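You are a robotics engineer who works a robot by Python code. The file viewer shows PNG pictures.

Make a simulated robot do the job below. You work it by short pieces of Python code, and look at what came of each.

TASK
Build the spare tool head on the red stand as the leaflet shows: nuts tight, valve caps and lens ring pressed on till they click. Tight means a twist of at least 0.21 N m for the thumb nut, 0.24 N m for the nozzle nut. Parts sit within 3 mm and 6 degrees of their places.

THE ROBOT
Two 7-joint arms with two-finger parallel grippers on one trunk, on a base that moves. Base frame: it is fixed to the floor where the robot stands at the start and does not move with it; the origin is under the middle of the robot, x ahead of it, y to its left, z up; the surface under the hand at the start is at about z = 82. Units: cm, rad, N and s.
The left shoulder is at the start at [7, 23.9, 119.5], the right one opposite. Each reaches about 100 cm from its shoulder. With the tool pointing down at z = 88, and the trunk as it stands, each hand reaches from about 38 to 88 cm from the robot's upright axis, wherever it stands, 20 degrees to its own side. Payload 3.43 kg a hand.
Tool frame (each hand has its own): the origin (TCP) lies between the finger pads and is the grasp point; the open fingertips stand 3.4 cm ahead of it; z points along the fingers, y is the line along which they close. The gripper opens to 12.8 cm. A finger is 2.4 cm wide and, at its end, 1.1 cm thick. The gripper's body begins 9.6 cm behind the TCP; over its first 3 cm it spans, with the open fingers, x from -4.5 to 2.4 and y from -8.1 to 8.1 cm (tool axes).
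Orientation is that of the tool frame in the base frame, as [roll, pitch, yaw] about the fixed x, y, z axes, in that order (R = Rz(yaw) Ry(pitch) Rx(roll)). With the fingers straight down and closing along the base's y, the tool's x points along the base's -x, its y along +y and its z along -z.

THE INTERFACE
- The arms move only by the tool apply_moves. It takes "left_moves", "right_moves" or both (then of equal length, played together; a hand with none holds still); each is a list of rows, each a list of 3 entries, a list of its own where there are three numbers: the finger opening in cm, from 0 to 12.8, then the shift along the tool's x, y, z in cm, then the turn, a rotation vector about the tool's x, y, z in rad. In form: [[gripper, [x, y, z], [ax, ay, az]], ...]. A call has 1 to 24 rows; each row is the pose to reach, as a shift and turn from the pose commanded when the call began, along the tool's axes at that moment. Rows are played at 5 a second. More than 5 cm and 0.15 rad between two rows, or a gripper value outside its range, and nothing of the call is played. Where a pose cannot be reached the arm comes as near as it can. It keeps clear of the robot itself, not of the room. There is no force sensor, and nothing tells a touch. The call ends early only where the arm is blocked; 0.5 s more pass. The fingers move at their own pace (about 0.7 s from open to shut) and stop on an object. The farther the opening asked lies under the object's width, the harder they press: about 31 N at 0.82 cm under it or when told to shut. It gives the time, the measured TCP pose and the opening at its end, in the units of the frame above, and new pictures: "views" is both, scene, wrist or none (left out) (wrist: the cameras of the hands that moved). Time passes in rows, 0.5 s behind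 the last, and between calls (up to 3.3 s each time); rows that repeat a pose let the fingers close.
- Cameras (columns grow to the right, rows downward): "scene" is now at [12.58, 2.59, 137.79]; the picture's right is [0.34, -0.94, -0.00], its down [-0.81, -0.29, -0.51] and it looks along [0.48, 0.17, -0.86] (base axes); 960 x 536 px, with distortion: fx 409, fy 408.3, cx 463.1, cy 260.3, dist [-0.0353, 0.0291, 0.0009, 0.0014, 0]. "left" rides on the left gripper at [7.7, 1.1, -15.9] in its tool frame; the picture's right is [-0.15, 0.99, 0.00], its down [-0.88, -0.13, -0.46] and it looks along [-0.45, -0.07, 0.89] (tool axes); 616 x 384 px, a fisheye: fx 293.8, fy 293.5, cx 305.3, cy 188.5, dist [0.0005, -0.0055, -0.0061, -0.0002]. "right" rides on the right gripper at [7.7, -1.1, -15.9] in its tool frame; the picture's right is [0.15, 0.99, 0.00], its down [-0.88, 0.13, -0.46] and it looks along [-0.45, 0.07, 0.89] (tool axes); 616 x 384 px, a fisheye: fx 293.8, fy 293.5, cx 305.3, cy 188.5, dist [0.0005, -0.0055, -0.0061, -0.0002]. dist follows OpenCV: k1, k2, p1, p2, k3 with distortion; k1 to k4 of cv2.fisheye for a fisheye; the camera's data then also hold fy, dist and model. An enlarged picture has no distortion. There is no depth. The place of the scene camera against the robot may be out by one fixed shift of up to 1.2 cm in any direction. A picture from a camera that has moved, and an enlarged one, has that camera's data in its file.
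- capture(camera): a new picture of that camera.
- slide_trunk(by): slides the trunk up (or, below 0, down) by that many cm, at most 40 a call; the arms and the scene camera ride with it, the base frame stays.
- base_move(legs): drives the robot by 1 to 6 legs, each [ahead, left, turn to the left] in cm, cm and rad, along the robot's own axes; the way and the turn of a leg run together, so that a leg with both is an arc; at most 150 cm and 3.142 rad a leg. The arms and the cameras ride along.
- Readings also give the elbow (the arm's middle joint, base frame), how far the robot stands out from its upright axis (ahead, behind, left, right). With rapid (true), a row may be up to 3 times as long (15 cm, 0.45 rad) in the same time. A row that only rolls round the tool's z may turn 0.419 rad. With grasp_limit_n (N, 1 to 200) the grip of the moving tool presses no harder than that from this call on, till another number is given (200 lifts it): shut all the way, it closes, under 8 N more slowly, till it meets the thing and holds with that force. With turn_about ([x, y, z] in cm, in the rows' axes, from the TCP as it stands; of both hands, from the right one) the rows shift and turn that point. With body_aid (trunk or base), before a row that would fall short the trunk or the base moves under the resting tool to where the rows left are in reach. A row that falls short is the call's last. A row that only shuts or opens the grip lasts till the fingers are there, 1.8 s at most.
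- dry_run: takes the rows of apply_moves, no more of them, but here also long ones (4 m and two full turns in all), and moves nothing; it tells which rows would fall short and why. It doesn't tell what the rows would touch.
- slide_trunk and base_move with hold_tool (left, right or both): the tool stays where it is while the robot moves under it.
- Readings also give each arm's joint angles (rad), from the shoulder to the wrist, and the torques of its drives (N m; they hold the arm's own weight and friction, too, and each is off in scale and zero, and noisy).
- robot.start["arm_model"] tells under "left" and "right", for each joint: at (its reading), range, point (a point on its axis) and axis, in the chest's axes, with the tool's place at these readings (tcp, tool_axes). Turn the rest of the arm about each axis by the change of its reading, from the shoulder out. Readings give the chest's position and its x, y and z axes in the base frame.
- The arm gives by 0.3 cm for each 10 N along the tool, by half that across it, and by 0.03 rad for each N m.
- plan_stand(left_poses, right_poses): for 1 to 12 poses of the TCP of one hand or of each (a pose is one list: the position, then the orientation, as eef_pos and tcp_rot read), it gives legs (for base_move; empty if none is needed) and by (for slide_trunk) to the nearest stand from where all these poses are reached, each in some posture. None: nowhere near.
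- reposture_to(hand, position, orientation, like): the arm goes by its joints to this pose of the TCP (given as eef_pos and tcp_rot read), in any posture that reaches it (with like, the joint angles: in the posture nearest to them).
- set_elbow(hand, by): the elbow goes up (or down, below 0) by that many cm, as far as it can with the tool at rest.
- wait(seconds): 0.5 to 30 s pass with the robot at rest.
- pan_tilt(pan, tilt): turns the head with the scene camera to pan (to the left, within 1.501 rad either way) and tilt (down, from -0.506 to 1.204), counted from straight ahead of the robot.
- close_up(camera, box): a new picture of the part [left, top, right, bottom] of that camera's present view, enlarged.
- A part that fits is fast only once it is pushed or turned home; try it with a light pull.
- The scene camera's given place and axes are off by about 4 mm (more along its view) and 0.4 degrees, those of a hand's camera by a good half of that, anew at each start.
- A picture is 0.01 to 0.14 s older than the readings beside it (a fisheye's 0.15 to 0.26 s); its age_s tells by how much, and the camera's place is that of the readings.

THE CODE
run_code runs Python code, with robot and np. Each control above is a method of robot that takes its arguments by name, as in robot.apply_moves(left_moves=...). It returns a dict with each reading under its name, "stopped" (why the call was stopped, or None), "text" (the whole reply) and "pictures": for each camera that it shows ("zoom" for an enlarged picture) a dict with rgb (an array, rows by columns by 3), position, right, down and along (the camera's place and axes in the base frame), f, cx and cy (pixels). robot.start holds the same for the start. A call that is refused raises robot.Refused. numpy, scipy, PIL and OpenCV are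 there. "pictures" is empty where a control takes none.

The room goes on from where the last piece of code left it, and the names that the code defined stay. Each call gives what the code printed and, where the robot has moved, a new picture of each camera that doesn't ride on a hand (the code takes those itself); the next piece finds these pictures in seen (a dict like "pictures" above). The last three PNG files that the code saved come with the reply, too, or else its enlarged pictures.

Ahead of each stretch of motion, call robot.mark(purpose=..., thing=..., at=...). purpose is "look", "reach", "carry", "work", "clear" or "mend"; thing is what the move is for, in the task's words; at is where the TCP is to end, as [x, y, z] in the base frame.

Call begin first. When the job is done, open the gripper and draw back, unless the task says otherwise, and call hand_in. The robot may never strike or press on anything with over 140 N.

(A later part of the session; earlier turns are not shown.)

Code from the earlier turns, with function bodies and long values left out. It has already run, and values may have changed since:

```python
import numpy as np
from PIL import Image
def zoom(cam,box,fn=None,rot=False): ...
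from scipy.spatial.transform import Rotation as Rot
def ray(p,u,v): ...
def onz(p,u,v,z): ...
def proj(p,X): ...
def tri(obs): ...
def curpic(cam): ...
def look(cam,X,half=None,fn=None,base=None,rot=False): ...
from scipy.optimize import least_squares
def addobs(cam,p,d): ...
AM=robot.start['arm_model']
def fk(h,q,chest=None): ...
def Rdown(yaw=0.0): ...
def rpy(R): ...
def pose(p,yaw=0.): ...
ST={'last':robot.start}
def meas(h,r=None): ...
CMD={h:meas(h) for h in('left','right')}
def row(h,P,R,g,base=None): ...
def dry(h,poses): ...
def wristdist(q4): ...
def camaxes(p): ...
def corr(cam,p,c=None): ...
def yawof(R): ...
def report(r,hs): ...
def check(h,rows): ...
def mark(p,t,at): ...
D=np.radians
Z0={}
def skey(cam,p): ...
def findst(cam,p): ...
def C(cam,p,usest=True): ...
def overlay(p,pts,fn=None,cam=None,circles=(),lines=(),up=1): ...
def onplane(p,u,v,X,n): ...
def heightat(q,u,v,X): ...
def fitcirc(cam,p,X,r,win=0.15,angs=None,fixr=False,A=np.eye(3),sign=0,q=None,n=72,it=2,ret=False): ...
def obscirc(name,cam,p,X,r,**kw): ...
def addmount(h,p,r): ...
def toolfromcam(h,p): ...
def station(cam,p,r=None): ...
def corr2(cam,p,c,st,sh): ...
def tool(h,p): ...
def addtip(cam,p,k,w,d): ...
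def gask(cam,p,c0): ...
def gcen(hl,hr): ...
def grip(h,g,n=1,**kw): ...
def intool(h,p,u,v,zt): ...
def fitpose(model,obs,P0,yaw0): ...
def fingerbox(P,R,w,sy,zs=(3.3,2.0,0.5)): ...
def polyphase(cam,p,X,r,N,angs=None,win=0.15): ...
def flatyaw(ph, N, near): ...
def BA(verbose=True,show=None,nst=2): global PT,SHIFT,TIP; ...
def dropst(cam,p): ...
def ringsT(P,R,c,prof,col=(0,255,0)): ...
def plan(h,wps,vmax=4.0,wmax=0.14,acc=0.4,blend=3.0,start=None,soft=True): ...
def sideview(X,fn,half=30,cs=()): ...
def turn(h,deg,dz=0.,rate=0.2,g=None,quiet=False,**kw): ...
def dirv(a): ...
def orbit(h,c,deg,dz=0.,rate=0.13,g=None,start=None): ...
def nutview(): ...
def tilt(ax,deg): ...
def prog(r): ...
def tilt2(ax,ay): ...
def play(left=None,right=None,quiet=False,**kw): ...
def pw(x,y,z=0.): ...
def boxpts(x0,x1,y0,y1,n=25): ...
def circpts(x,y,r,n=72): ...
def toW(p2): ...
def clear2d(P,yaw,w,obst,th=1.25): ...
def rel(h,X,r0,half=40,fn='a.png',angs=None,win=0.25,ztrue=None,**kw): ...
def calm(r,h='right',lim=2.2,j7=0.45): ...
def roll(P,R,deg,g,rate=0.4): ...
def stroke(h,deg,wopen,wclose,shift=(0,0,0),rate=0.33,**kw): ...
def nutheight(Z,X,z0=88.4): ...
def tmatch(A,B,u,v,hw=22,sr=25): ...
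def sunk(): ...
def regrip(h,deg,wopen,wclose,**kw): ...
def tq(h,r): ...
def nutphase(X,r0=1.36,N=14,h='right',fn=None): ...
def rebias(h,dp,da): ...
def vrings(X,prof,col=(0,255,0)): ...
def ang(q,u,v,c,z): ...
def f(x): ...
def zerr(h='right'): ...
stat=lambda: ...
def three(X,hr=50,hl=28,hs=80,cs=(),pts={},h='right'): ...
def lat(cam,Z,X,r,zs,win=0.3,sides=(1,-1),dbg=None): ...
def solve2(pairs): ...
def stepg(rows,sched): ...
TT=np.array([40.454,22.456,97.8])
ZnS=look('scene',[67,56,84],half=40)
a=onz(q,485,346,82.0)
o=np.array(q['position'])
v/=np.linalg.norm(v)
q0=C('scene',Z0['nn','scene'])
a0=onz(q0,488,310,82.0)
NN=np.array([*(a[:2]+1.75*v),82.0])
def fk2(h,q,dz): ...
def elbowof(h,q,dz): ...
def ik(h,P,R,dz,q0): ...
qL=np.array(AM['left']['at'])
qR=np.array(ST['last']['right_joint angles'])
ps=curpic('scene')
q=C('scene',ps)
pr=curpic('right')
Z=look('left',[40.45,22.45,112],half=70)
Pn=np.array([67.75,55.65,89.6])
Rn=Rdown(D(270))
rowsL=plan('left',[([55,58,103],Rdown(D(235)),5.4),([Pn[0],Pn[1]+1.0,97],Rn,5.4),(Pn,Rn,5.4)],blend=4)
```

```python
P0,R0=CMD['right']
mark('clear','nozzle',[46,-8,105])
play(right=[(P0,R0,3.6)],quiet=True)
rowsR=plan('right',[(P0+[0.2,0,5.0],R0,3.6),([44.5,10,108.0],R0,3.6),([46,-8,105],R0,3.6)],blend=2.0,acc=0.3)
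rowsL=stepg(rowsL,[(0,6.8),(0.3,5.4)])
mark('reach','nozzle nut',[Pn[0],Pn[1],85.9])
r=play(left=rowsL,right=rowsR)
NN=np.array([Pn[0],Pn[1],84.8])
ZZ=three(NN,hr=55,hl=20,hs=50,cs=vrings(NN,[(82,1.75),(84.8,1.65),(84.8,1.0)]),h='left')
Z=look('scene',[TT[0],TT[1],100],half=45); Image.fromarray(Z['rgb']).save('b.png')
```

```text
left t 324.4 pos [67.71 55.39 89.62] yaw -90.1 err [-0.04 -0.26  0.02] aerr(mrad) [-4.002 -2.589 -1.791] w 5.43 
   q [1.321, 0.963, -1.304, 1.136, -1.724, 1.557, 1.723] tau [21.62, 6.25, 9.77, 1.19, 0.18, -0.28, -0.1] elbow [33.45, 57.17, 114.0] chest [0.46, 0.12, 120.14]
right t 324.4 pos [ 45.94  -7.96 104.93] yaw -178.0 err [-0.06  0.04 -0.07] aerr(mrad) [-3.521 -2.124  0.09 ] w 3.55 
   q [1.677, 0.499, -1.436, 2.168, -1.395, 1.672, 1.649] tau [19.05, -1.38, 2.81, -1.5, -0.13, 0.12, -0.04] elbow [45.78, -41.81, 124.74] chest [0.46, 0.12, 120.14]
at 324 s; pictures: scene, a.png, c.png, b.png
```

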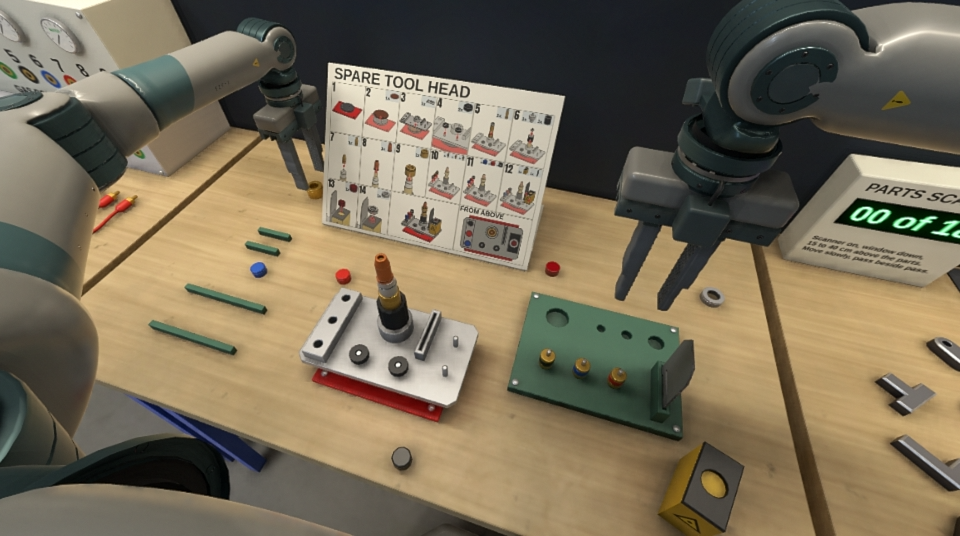

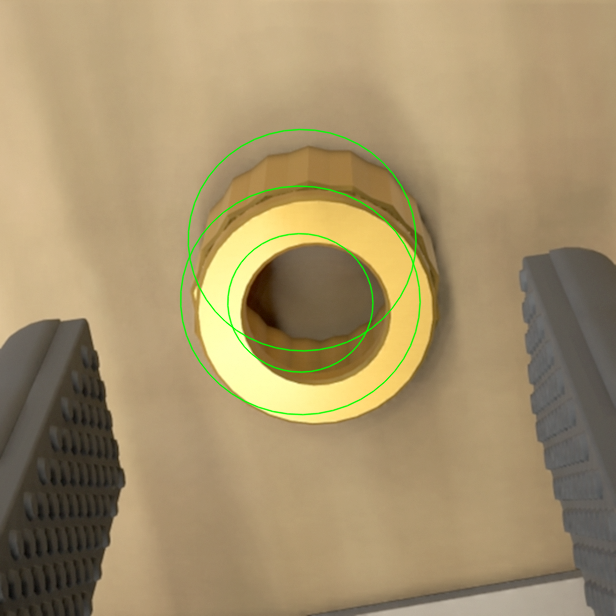

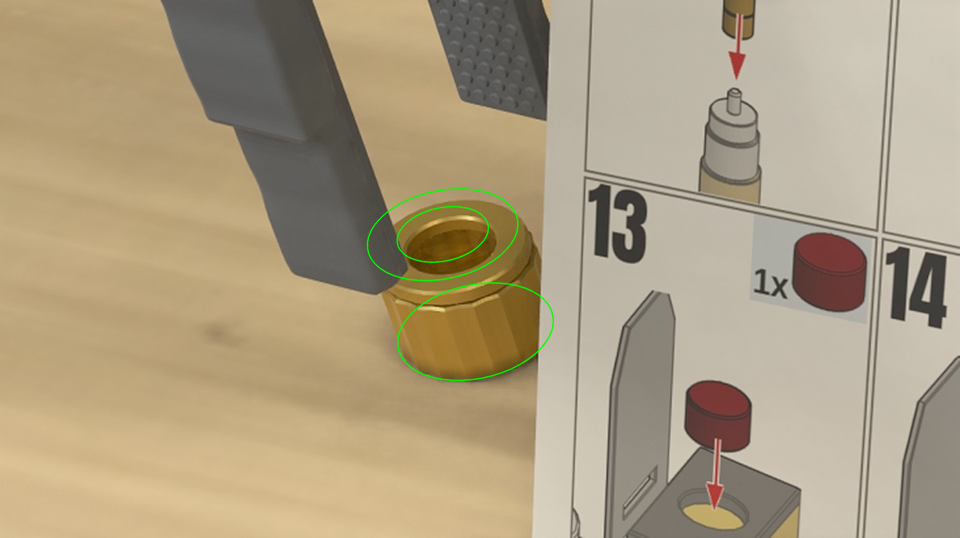

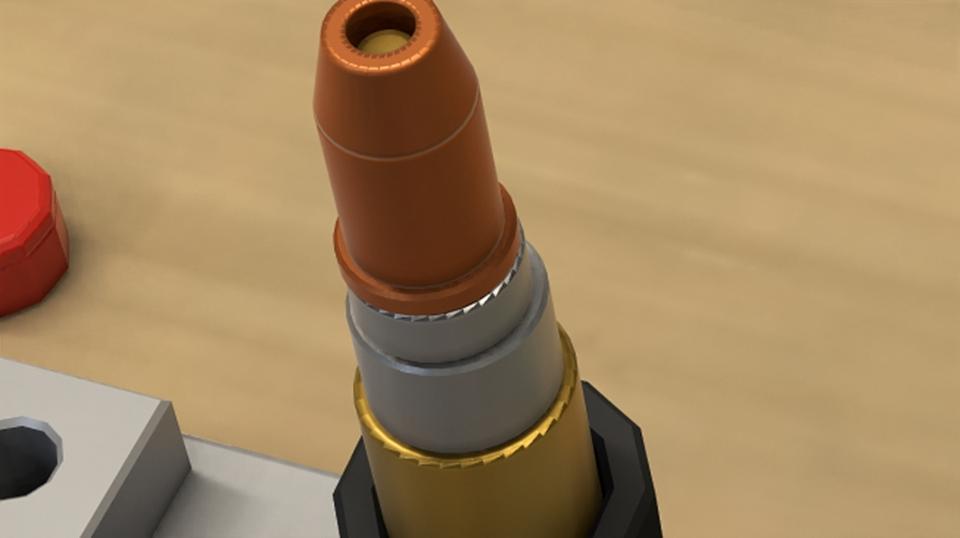

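```python
ql=C('left',ZZ['left']); qs=C('scene',ZZ['scene'])
X,e=tri([(ql,317,312),(qs,452,243)]); print(X,e)
Xl,rl,el=fitcirc('left',ZZ['left'],X,1.0,win=0.15); Xs,rs,es=fitcirc('scene',ZZ['scene'],X,1.05,win=0.15,angs=[(170,360),(0,100)])
print(Xl,rl,el,Xs,rs,es)
Xo,ro,eo=fitcirc('left',ZZ['left'],Xl,1.62,win=0.1); print(Xo,ro,eo)
d=rel('left',Xl,1.0,half=35,fn=None,win=0.15)
Zq=look('left',Xl,half=32)
Xb=np.array([Xl[0],Xl[1],82.0])
for N in (16,18,20,22,24): print(N,polyphase('left',Zq,Xb,1.72,N,angs=[(35,145)],win=0.15))
overlay(Zq,{},'a.png','left',circles=vrings(Xl,[(82,1.75),(Xl[2],1.62),(Xl[2],1.0),(Xl[2]-0.45,1.75)]))
Image.fromarray(Zq['rgb']).save('b.png')
```

```text
[67.883 55.469 84.539] [0.091, 0.091]
[67.923 55.366 84.539] 1.0511725286960685 0.0006008541747138872 [67.682 55.458 84.539] 0.9882725600807781 0.005028867599982334
[67.921 55.366 84.539] 1.6339224054958086 0.0031623764006409993
rel [ 0.026  0.134 -5.114] in tool [0.155 0.008 5.114] r 1.052 e 0.000 camTCP [67.901 55.237 89.687] tcp [67.71 55.39 89.62]
16 (np.float64(-6.704703810185292), np.float64(0.013826001640057156), np.float64(1.7154593323395095))
18 (np.float64(4.814922737336347), np.float64(0.02893672233628417), np.float64(1.7158223450969285))
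20 (np.float64(-4.589866131789787), np.float64(0.014475632593799331), np.float64(1.7149335139463961))
22 (np.float64(-4.811280436778453), np.float64(0.006527722537711473), np.float64(1.7148741139468455))
24 (np.float64(1.93793063739863), np.float64(0.004675165239464036), np.float64(1.7171779476536961))
at 324 s; pictures: a.png, b.png
```

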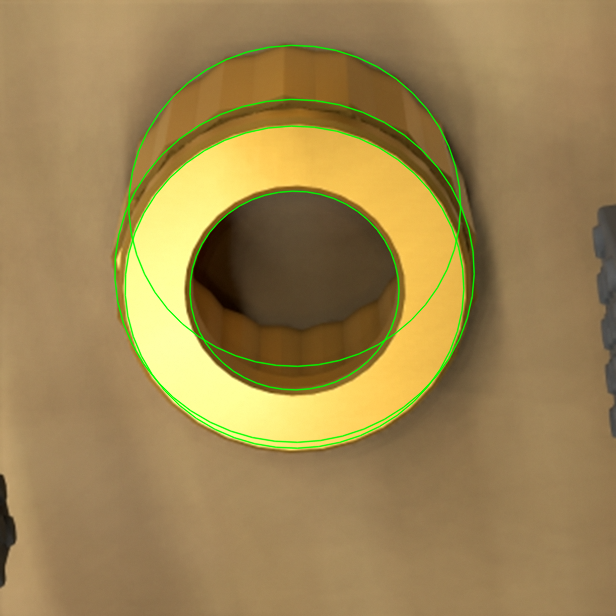

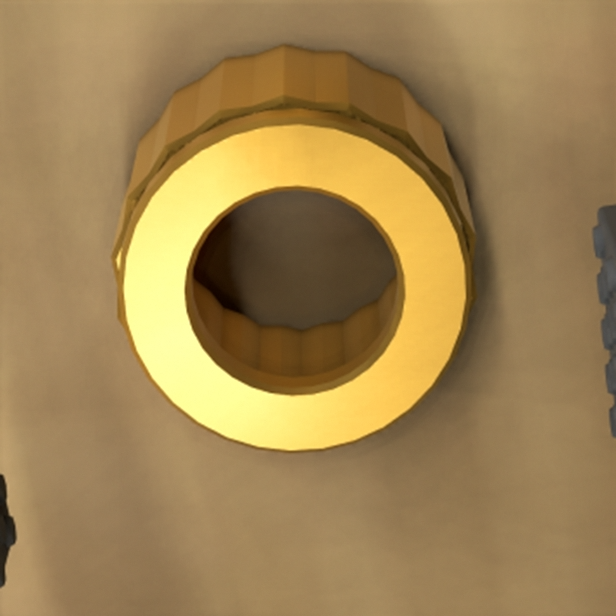

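```python
P0,R0=CMD['left']; P1=np.array([P0[0]+0.02,P0[1]+0.12,85.72]); R1=Rdown(D(265))
mark('reach','nozzle nut',P1)
r=play(left=plan('left',[(P1,R1,5.4)],vmax=1.6),quiet=True); tq('left',r)
d=rel('left',[Xl[0],Xl[1],84.55],1.05,half=35,fn='a.png',win=0.2)
```

```text
t 326.1 yaw -94.7 w 5.43 tau [9.66, 0.93, 0.14, -0.19, -0.08] err [-0.12 -0.1   0.16] yawlag 4.5
rel [ 0.032 -0.103 -1.269] in tool [-0.093  0.036  1.27 ] r 1.054 e 0.000 camTCP [67.729 55.517 85.759] tcp [67.65 55.67 85.88]
at 326 s; pictures: scene, a.png
```

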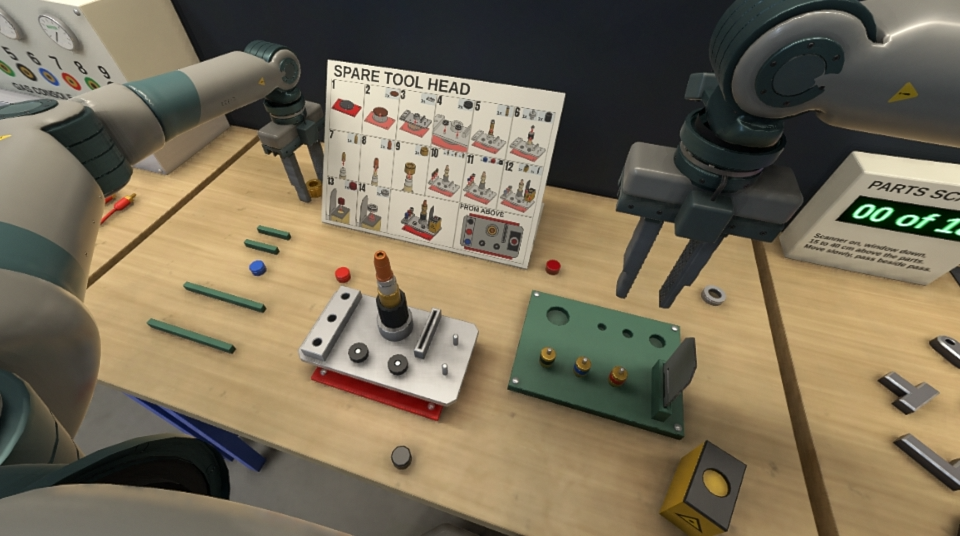

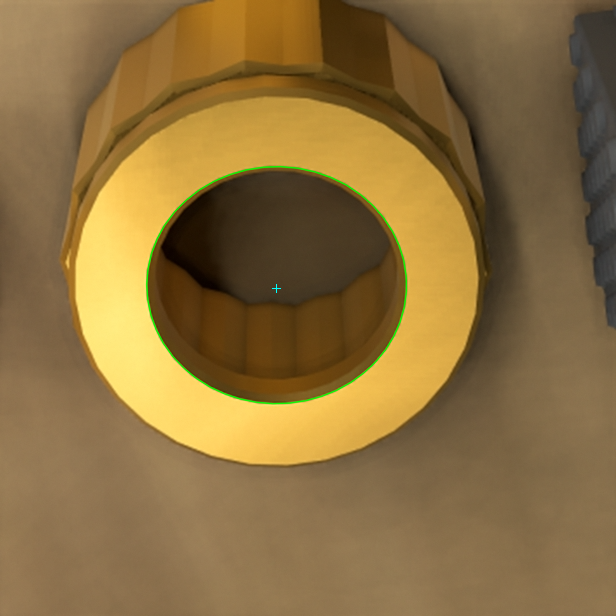

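```python
P0,R0=CMD['left']; P1=P0+[0.02,-0.09,0]
r=play(left=[(P1,R0,5.4),(P1,R0,2.0)],quiet=True,grasp_limit_n=25); tq('left',r)
if r['left_width']>3.6: r=grip('left',2.0,quiet=True); tq('left',r)
d=rel('left',[Xl[0]-0.15,Xl[1],84.55],1.05,half=45,fn='a.png',win=0.2)
```

```text
t 327.6 yaw -94.9 w 3.49 tau [9.75, 0.64, 0.13, -0.23, -0.09] err [-0.09 -0.05 -0.06] yawlag 2.5
rel [ 0.008  0.08  -1.139] in tool [0.084 0.004 1.139] r 1.048 e 0.000 camTCP [67.753 55.421 85.718] tcp [67.7  55.63 85.66]
at 328 s; pictures: scene, a.png
```

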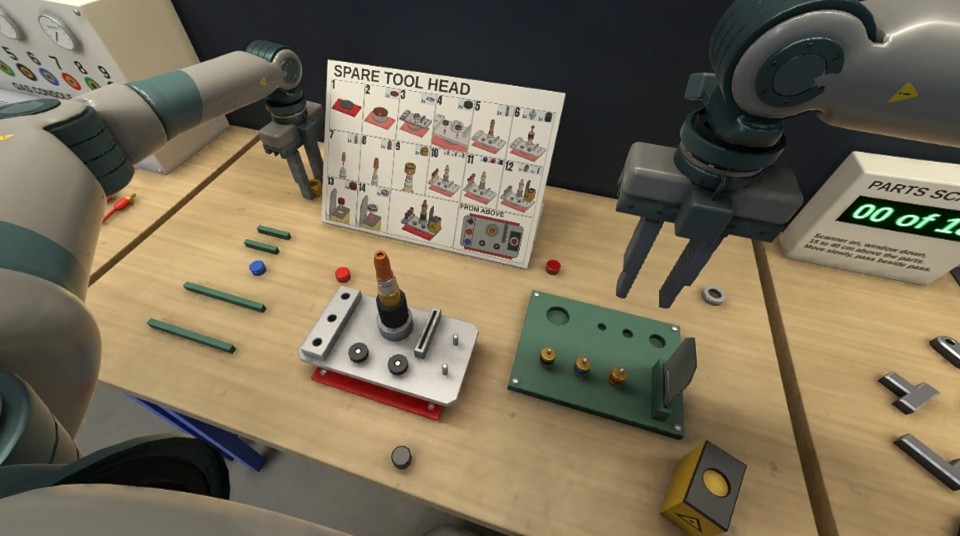

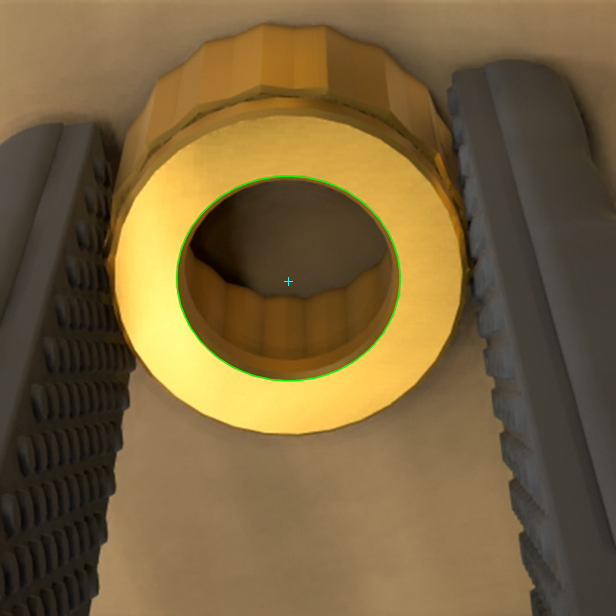

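```python
mark('carry','nozzle nut',[40.45,22.45,101.5])
r=robot.slide_trunk(by=22,hold_tool='right'); ST['last']=r
print(r['text'])
CMD['left']=(CMD['left'][0]+[0,0,22],CMD['left'][1])
for h in('left','right'): tq(h,r)
```

```text
time: 331.7
left_eef_pos: [67.75, 55.66, 107.71]
left_tcp_rot: [3.14, 0.003, 1.486]
left_width: 3.49
left_joint angles: [1.306, 0.955, -1.377, 1.107, -1.696, 1.477, 1.63]
left_joint torques: [23.44, 6.62, 9.68, 0.4, 0.19, -0.1, -0.15]
left_elbow: [33.56, 56.88, 135.15]
right_eef_pos: [45.96, -7.96, 104.91]
right_tcp_rot: [3.14, -0.002, 0.035]
right_width: 3.55
right_joint angles: [1.332, 0.501, -1.679, 2.131, -1.873, 1.497, 1.618]
right_joint torques: [19.3, -1.14, 2.58, 1.72, -0.02, 0.24, -0.07]
right_elbow: [44.98, -41.46, 132.24]
trunk travel left (down, up): [-89.9, 4.1]
robot x, y, heading: [0.01, -0.21, 0.001]
stands out: [74.4, 29.9, 65.6, 48.4]
chest position: [0.56, 0.19, 141.71]
chest axes: [[1.0, 0.0, -0.0043], [0.0, 1.0, -0.0014], [0.0043, 0.0014, 1.0]]
head pan, tilt: [0.346, 0.848]
t 331.7 yaw -94.9 w 3.49 tau [9.68, 0.4, 0.19, -0.1, -0.15] err [-0.04 -0.02 -0.01] yawlag 2.5
t 331.7 yaw -178.0 w 3.55 tau [2.58, 1.72, -0.02, 0.24, -0.07] err [-0.04  0.04 -0.09] yawlag 0.1
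at 332 s; pictures: scene
```

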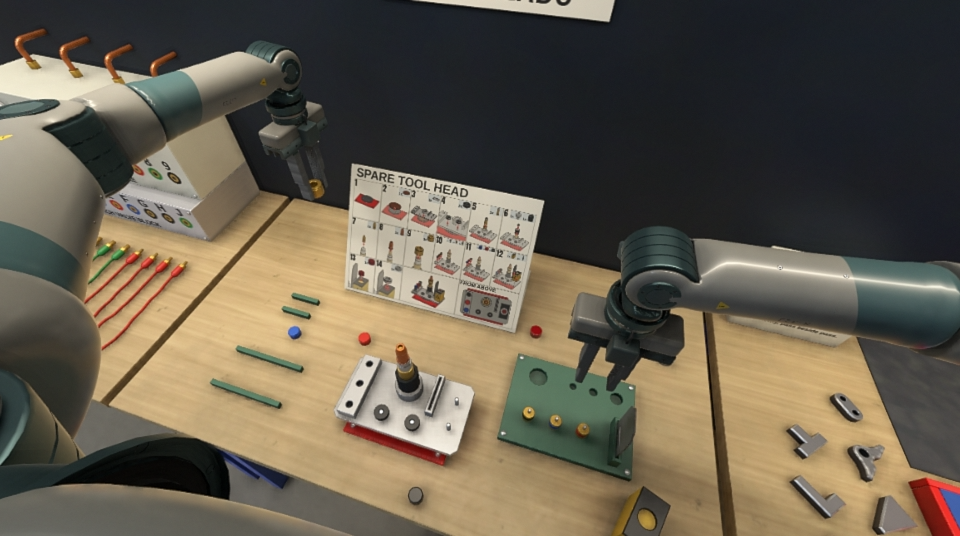

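```python
P0,R0=CMD['left']; Pt_=np.array([40.5,22.55,107.0]); Rt_=Rdown(D(250))
rows=plan('left',[([44,26.8,108.2],Rdown(D(252)),2.0),(Pt_,Rt_,2.0)],blend=2.5,acc=0.25)
print(len(rows),check('left',rows))
lo=Pt_.copy(); lo[2]=101
print(dry('left',[([55,40,108],Rdown(D(258))),(Pt_,Rt_)]+[(lo,Rdown(D(y))) for y in range(250,-75,-40)]))
mark('carry','nozzle nut',[40.45,22.45,101.5])
r=play(left=rows)
print(r['text'].splitlines()[4:8])
ZZ=three([TT[0],TT[1],103],hr=45,hl=24,hs=45,cs=vrings(TT,[(102.65,0.7),(97.8,1.24)]),h='left')
```

```text
16 every row is in reach
left hand would fall short: row 8, 9, 10, 11 (row 8: joint 6, 7 at its end (1 is at the shoulder); short by 0.2 cm and 2.112 rad; another posture of the arm reaches the last pose; with body_aid the robot looks for a place from which the rows are in reach)
left t 335.9 pos [ 40.48  22.49 106.94] yaw -109.9 err [-0.02 -0.06 -0.06] aerr(mrad) [ 0.655 -4.059  2.266] w 3.49 
   q [1.15, 0.904, -1.466, 2.4, -1.922, 1.606, 2.7] tau [15.44, 5.7, 8.75, 2.56, 0.07, -0.21, -0.15] elbow [33.58, 55.57, 130.64] chest [0.6, 0.04, 142.14]
['left_joint angles: [1.15, 0.904, -1.466, 2.4, -1.922, 1.606, 2.7]', 'left_joint torques: [15.44, 5.7, 8.75, 2.56, 0.07, -0.21, -0.15]', 'left_elbow: [33.58, 55.57, 130.64]', 'right_eef_pos: [45.97, -7.99, 104.97]']
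at 336 s; pictures: scene, a.png, b.png, c.png
```

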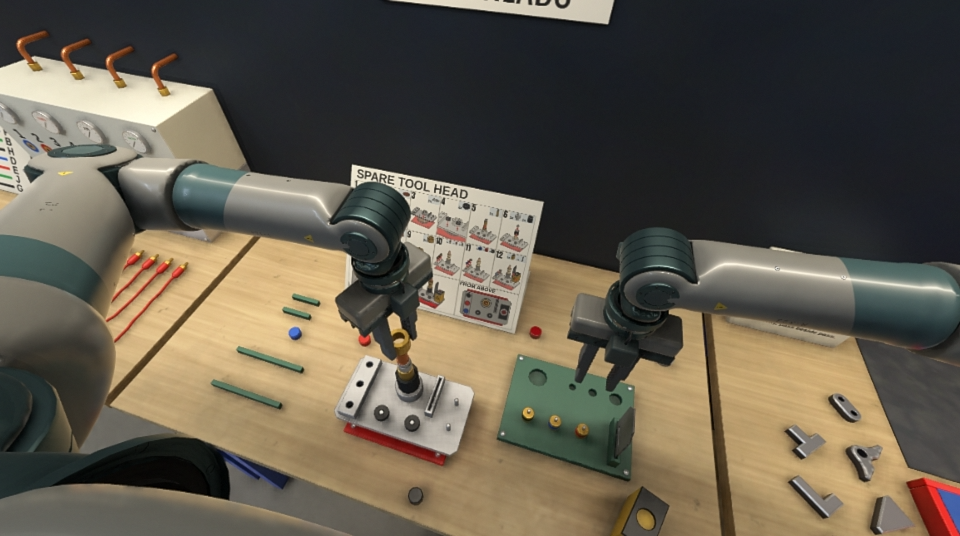

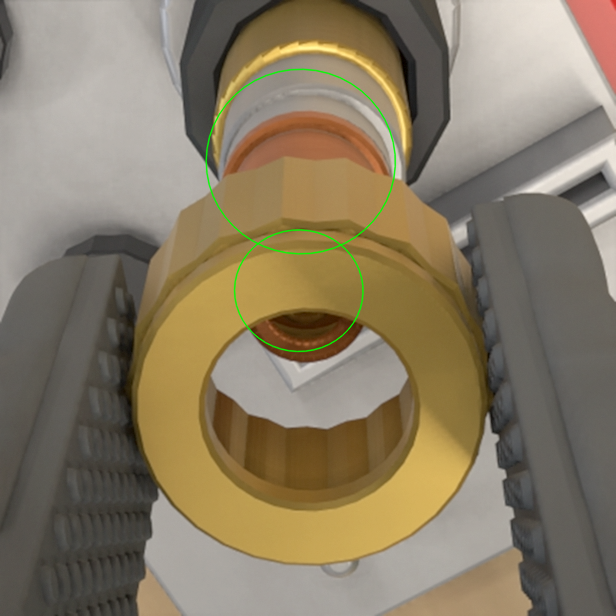

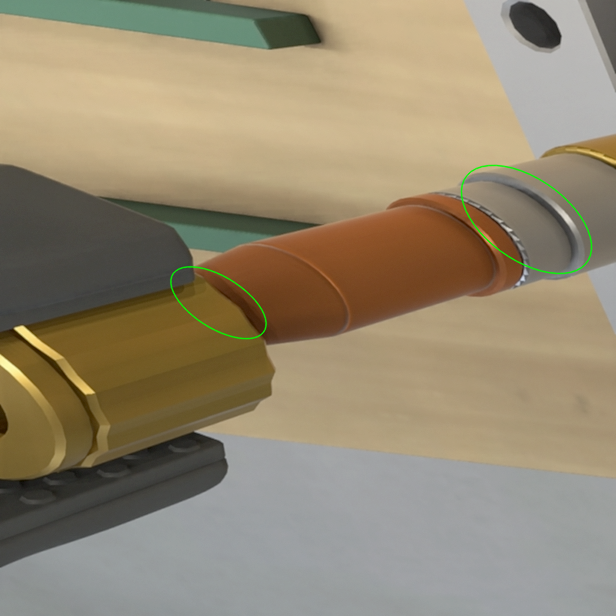

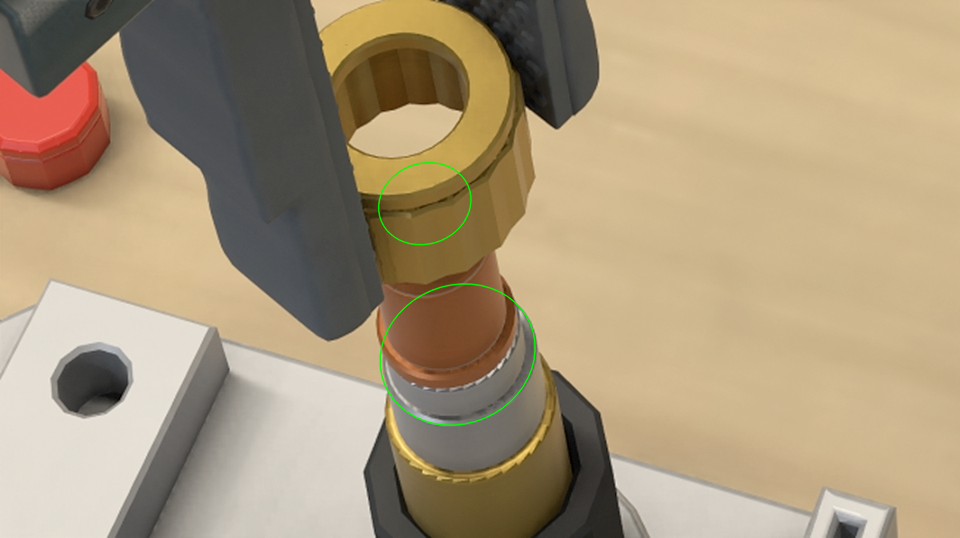

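```python
def latc(cam,Z,X,r,win=0.2,angs=None):
    """sideways offset of a level circle's centre from X in this view"""
    q=C(cam,Z); o=np.array(q['position']); v=np.array([X[0]-o[0],X[1]-o[1],0]); v/=np.linalg.norm(v); n=np.array([-v[1],v[0],0])
    X2,rr,e=fitcirc(cam,Z,X,r,win=win,angs=angs); print('  ',cam,'circle d',X2-X,'r %.3f e %.3f'%(rr,e),'lat %.3f'%((X2-X)@n)); return n[:2],float((X2-X)@n),X2
Pm=meas('left')[0]; Xn=np.array([TT[0],TT[1],Pm[2]-1.17])
prs=[]
for cam in('left','scene'):
    t=lat(cam,ZZ[cam],TT,1.4,[94.6,95.0,95.4],win=0.25)
    lat(cam,ZZ[cam],TT,0.96,[99.5,99.8,100.2],win=0.25)
    n_=latc(cam,ZZ[cam],Xn,1.05,win=0.25)
    prs.append((t[0],n_[1]-t[1]))
Zr=look('right',[TT[0],TT[1],101],half=45)
t=lat('right',Zr,TT,1.24,[96.5,96.9,97.3],win=0.25); lat('right',Zr,TT,0.96,[99.5,99.8,100.2],win=0.25)
n_=latc('right',Zr,Xn,1.05,win=0.25); prs.append((t[0],n_[1]-t[1]))
overlay(Zr,{},'b.png','right',circles=[(n_[2],1.05)])
dn=solve2(prs)
```

```text
left n [ 0.872 -0.49 ] off [0.15  0.153 0.153] r [1.371 1.368 1.368]
   left n [ 0.872 -0.49 ] off [-0.095 -0.123 -0.003] r [1.01  1.058 0.938]
   left circle d [ 0.059 -0.131  0.   ] r 1.035 e 0.010 lat 0.115
   scene n [-0.588  0.809] off [-0.031 -0.034 -0.006] r [1.406 1.403 1.381]
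   scene n [-0.588  0.809] off [0.059 0.063 0.013] r [1.069 1.016 0.91 ]
   scene circle d [0.038 0.075 0.   ] r 1.042 e 0.004 lat 0.038
   right n [-0.916 -0.402] off [0.091 0.091 0.091] r [1.362 1.224 1.224]
   right n [-0.916 -0.402] off [0.103 0.116 0.119] r [1.057 0.932 0.929]
   right circle d [-0.119 -0.207  0.   ] r 1.116 e 0.039 lat 0.192
offset [-0.089 -0.013] res [-0.034 -0.028 -0.014]
at 336 s; pictures: b.png
```

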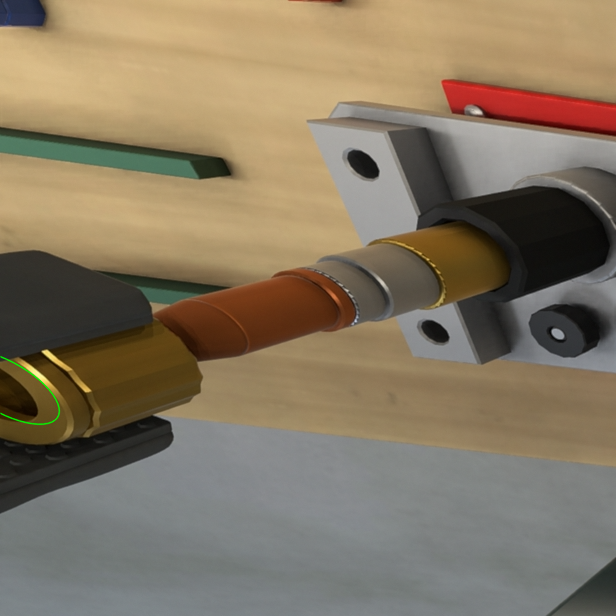

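```python
P0,R0=CMD['left']; P1=P0+[0.05,-0.03,0]; P1[2]=101.9
mark('carry','nozzle nut',[P1[0],P1[1],101.2])
Pa=P1.copy(); Pa[2]=106.2
r=play(left=plan('left',[(Pa,R0,2.0),(P1,R0,2.0)],vmax=0.8,blend=0.4),quiet=True); tq('left',r)
def nutoff(zt=None,show=True):
    Pm=meas('left')[0]; Xn=np.array([TT[0],TT[1],zt or Pm[2]-1.17]); prs=[]
    ZZ=three([TT[0],TT[1],Xn[2]-2],hr=45,hl=36,hs=45,h='left')
    for cam in('left','scene','right'):
        t=lat(cam,ZZ[cam],TT,1.38,[94.6,95.0,95.4],win=0.25)
        n_=latc(cam,ZZ[cam],Xn,1.05,win=0.2); prs.append((t[0],n_[1]-t[1]))
    return ZZ,solve2(prs)
ZZ,dn=nutoff()
```

```text
t 338.2 yaw -109.9 w 3.49 tau [8.68, 3.17, 0.08, -0.24, -0.17] err [-0.08 -0.01  0.03] yawlag 2.3
   left n [ 0.876 -0.483] off [0.095 0.099 0.054] r [1.374 1.377 1.421]
   left circle d [-0.005 -0.11   0.   ] r 1.062 e 0.008 lat 0.049
   scene n [-0.588  0.809] off [-0.147 -0.141 -0.138] r [1.283 1.283 1.286]
   scene circle d [-0.024  0.03   0.   ] r 1.063 e 0.010 lat 0.038
   right n [-0.916 -0.402] off [0.088 0.047 0.1  ] r [1.405 1.446 1.393]
   right circle d [ 0.027 -0.197  0.   ] r 1.065 e 0.045 lat 0.054
offset [-0.014  0.165] res [-0.046 -0.037 -0.02 ]
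at 338 s; pictures: scene, a.png, b.png, c.png
```

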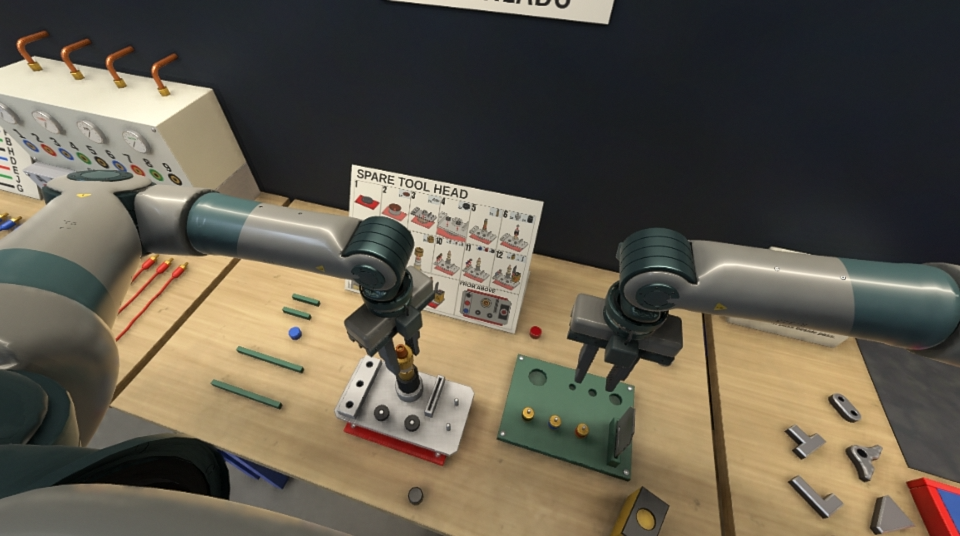

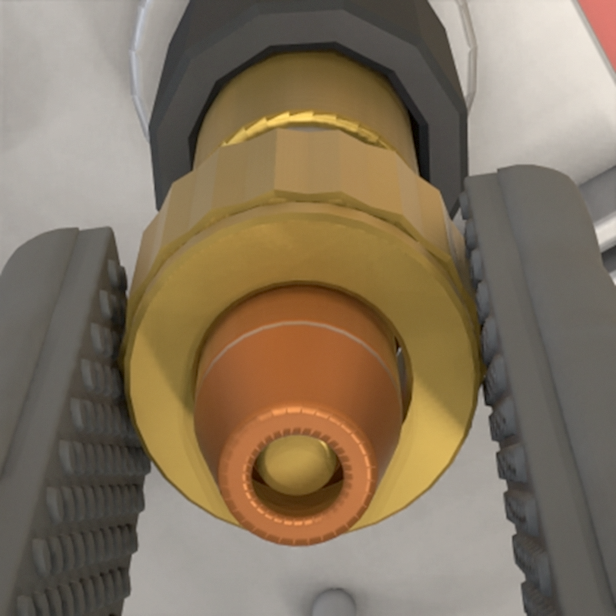

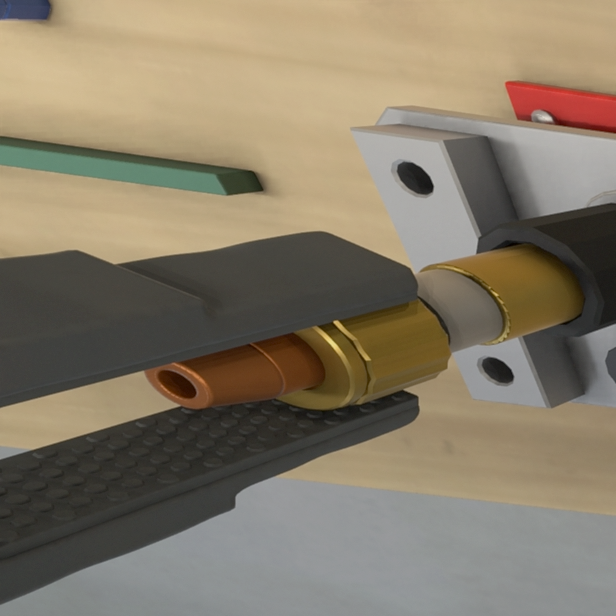

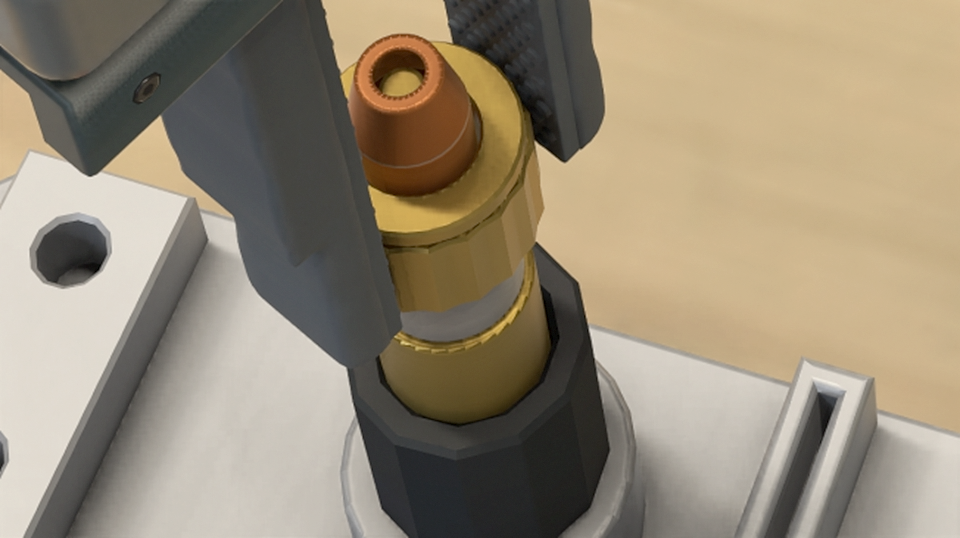

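```python
P0,R0=CMD['left']; P1=P0+[0.0,-0.08,0]; P1[2]=101.05
r=play(left=plan('left',[(P1,R0,2.0)],vmax=0.35),quiet=True); tq('left',r); print(r['left_joint torques'])
ZZ,dn=nutoff()
```

```text
t 339.6 yaw -109.9 w 3.49 tau [7.79, 2.7, -0.08, -0.59, -0.17] err [-0.08  0.01  0.16] yawlag 2.3
[13.69, 6.27, 7.79, 2.7, -0.08, -0.59, -0.17]
   left n [ 0.863 -0.505] off [ 0.153 -0.035 -0.146] r [1.482 1.377 1.297]
   left circle d [ 0.163 -0.09   0.   ] r 1.051 e 0.005 lat 0.186
   scene n [-0.587  0.81 ] off [-0.119 -0.116 -0.153] r [1.317 1.314 1.283]
   scene circle d [ 0.043 -0.007  0.   ] r 1.066 e 0.011 lat -0.031
   right n [-0.916 -0.401] off [0.059 0.044 0.072] r [1.402 1.424 1.389]
   right circle d [ 0.121 -0.098  0.   ] r 1.123 e 0.044 lat -0.072
offset [0.161 0.093] res [-0.129 -0.107 -0.053]
at 340 s; pictures: scene, a.png, b.png, c.png
```

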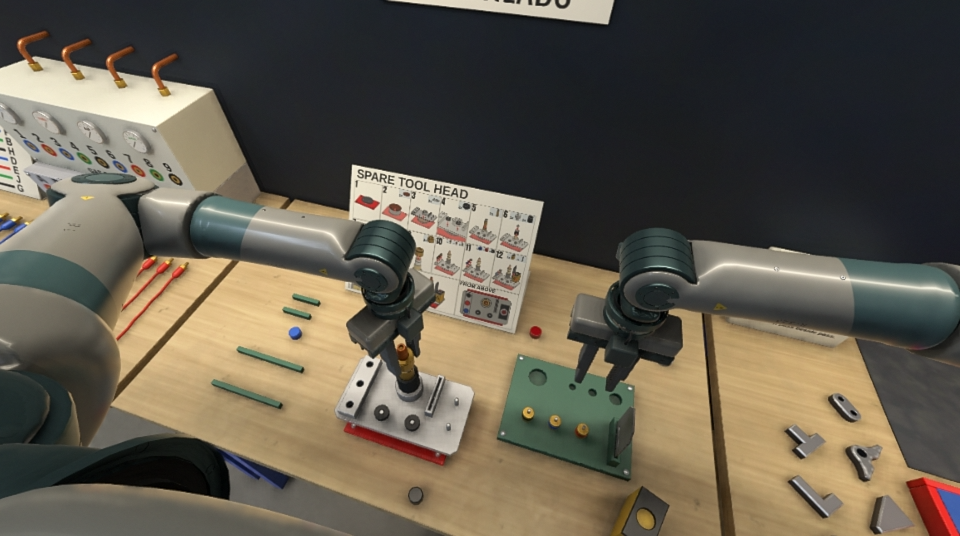

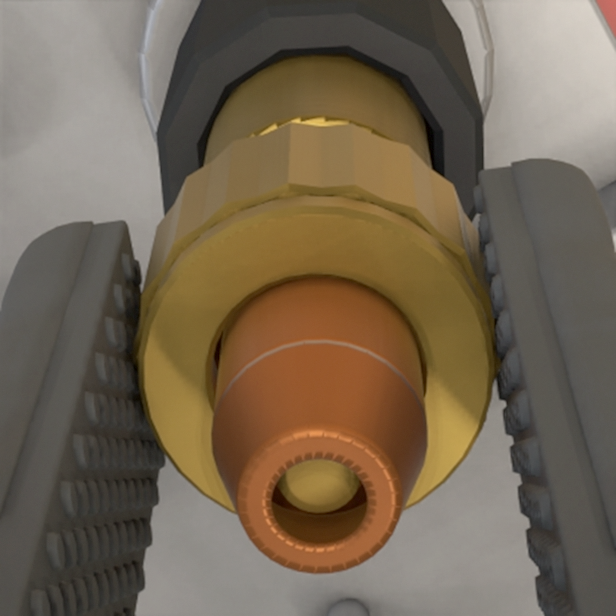

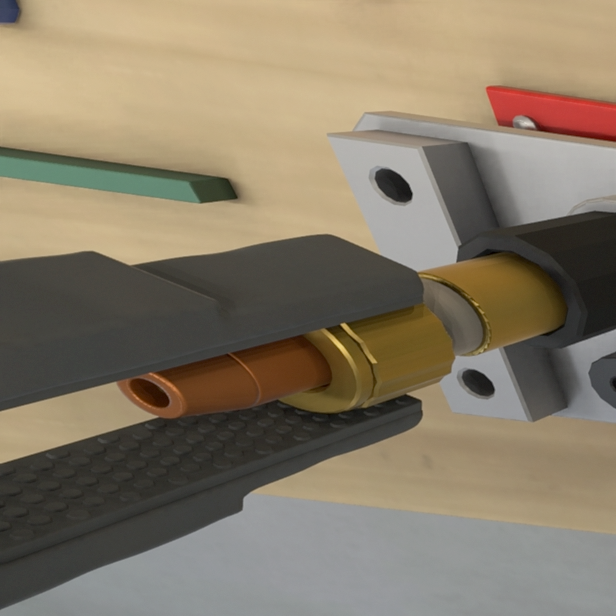

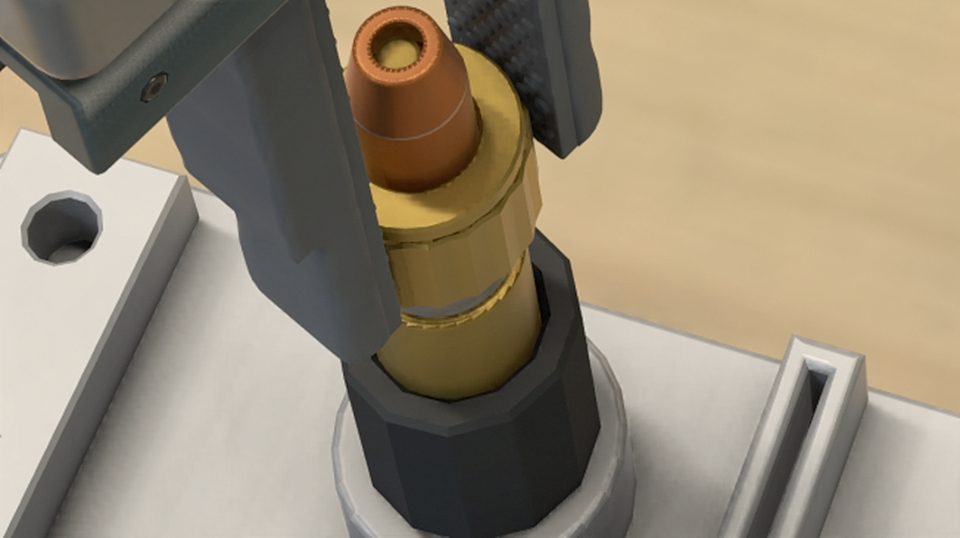

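```python
def nutz(Zr=None):
    """heights of nut top from the left camera: nozzle top and sleeve are fixed, so use the right (side) view"""
    pass
ZR0=ZZ['right']; ZS0=ZZ['scene']
P0,R0=CMD['left']; P1=P0+[0,0,-0.14]
mark('work','nozzle nut',P1)
rows=[(P1,R0,2.0)]+roll(P1,R0,-160,2.0,0.3)
r=play(left=rows,quiet=True); tq('left',r); print(r['left_joint torques'],r['left_joint angles'])
ZZ=three([TT[0],TT[1],98],hr=45,hl=36,hs=45,h='left')
```

```text
t 342.6 yaw 90.2 w 3.48 tau [6.6, 1.38, -0.11, -0.5, -0.17] err [-0.03 -0.05  0.35] yawlag 2.8
[14.97, 2.45, 6.6, 1.38, -0.11, -0.5, -0.17] [1.361, 0.864, -1.901, 2.33, -2.025, 1.321, -0.019]
at 343 s; pictures: scene, a.png, b.png, c.png
```

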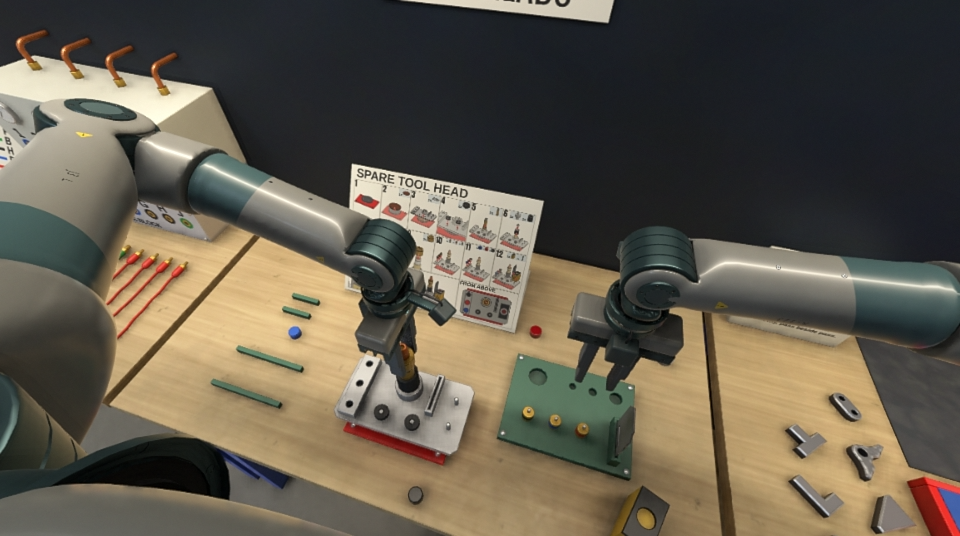

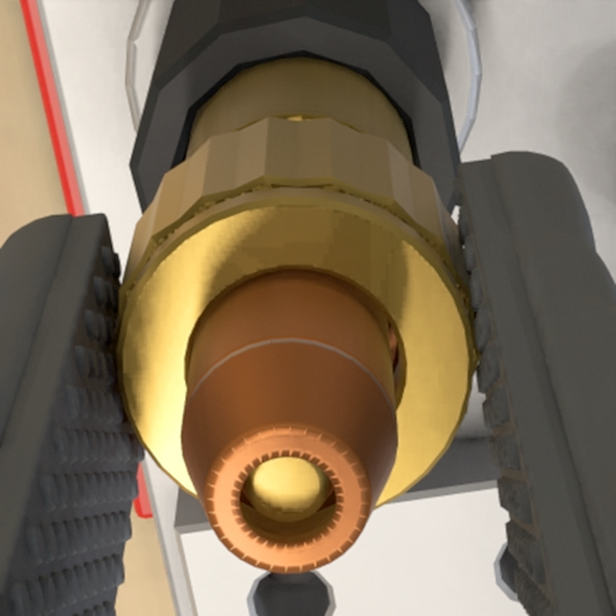

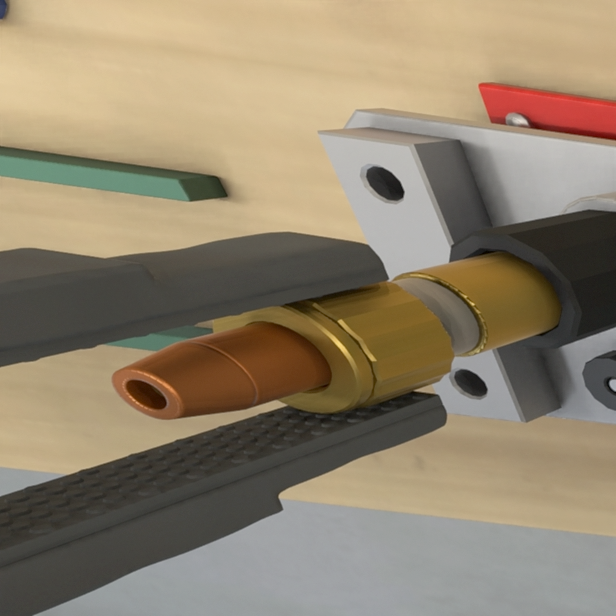

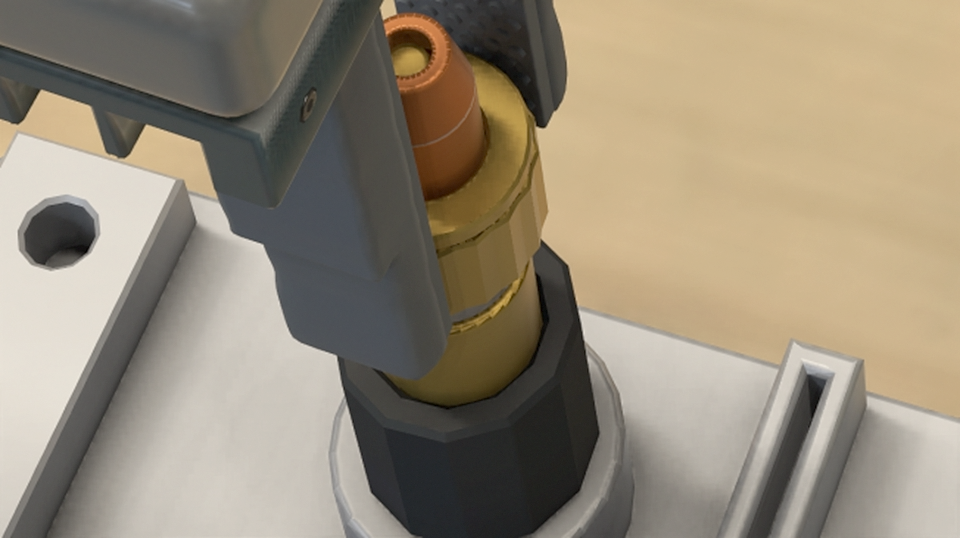

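```python
ZR1=ZZ['right']
P0,R0=CMD['left']
rows=roll(P0,R0,-160,2.0,0.33)
print(check('left',rows))
r=play(left=rows,quiet=True); tq('left',r); print(r['left_joint torques'],r['left_joint angles'])
ZZ=three([TT[0],TT[1],98],hr=45,hl=36,hs=45,h='left')
```

```text
every row is in reach
t 345.3 yaw -70.1 w 3.48 tau [7.93, 1.84, -0.29, -0.6, -0.19] err [ 0.13 -0.16  0.28] yawlag -1.9
[16.7, -0.25, 7.93, 1.84, -0.29, -0.6, -0.19] [1.613, 0.771, -2.222, 2.328, -2.007, 1.112, -2.712]
at 345 s; pictures: scene, a.png, b.png, c.png
```

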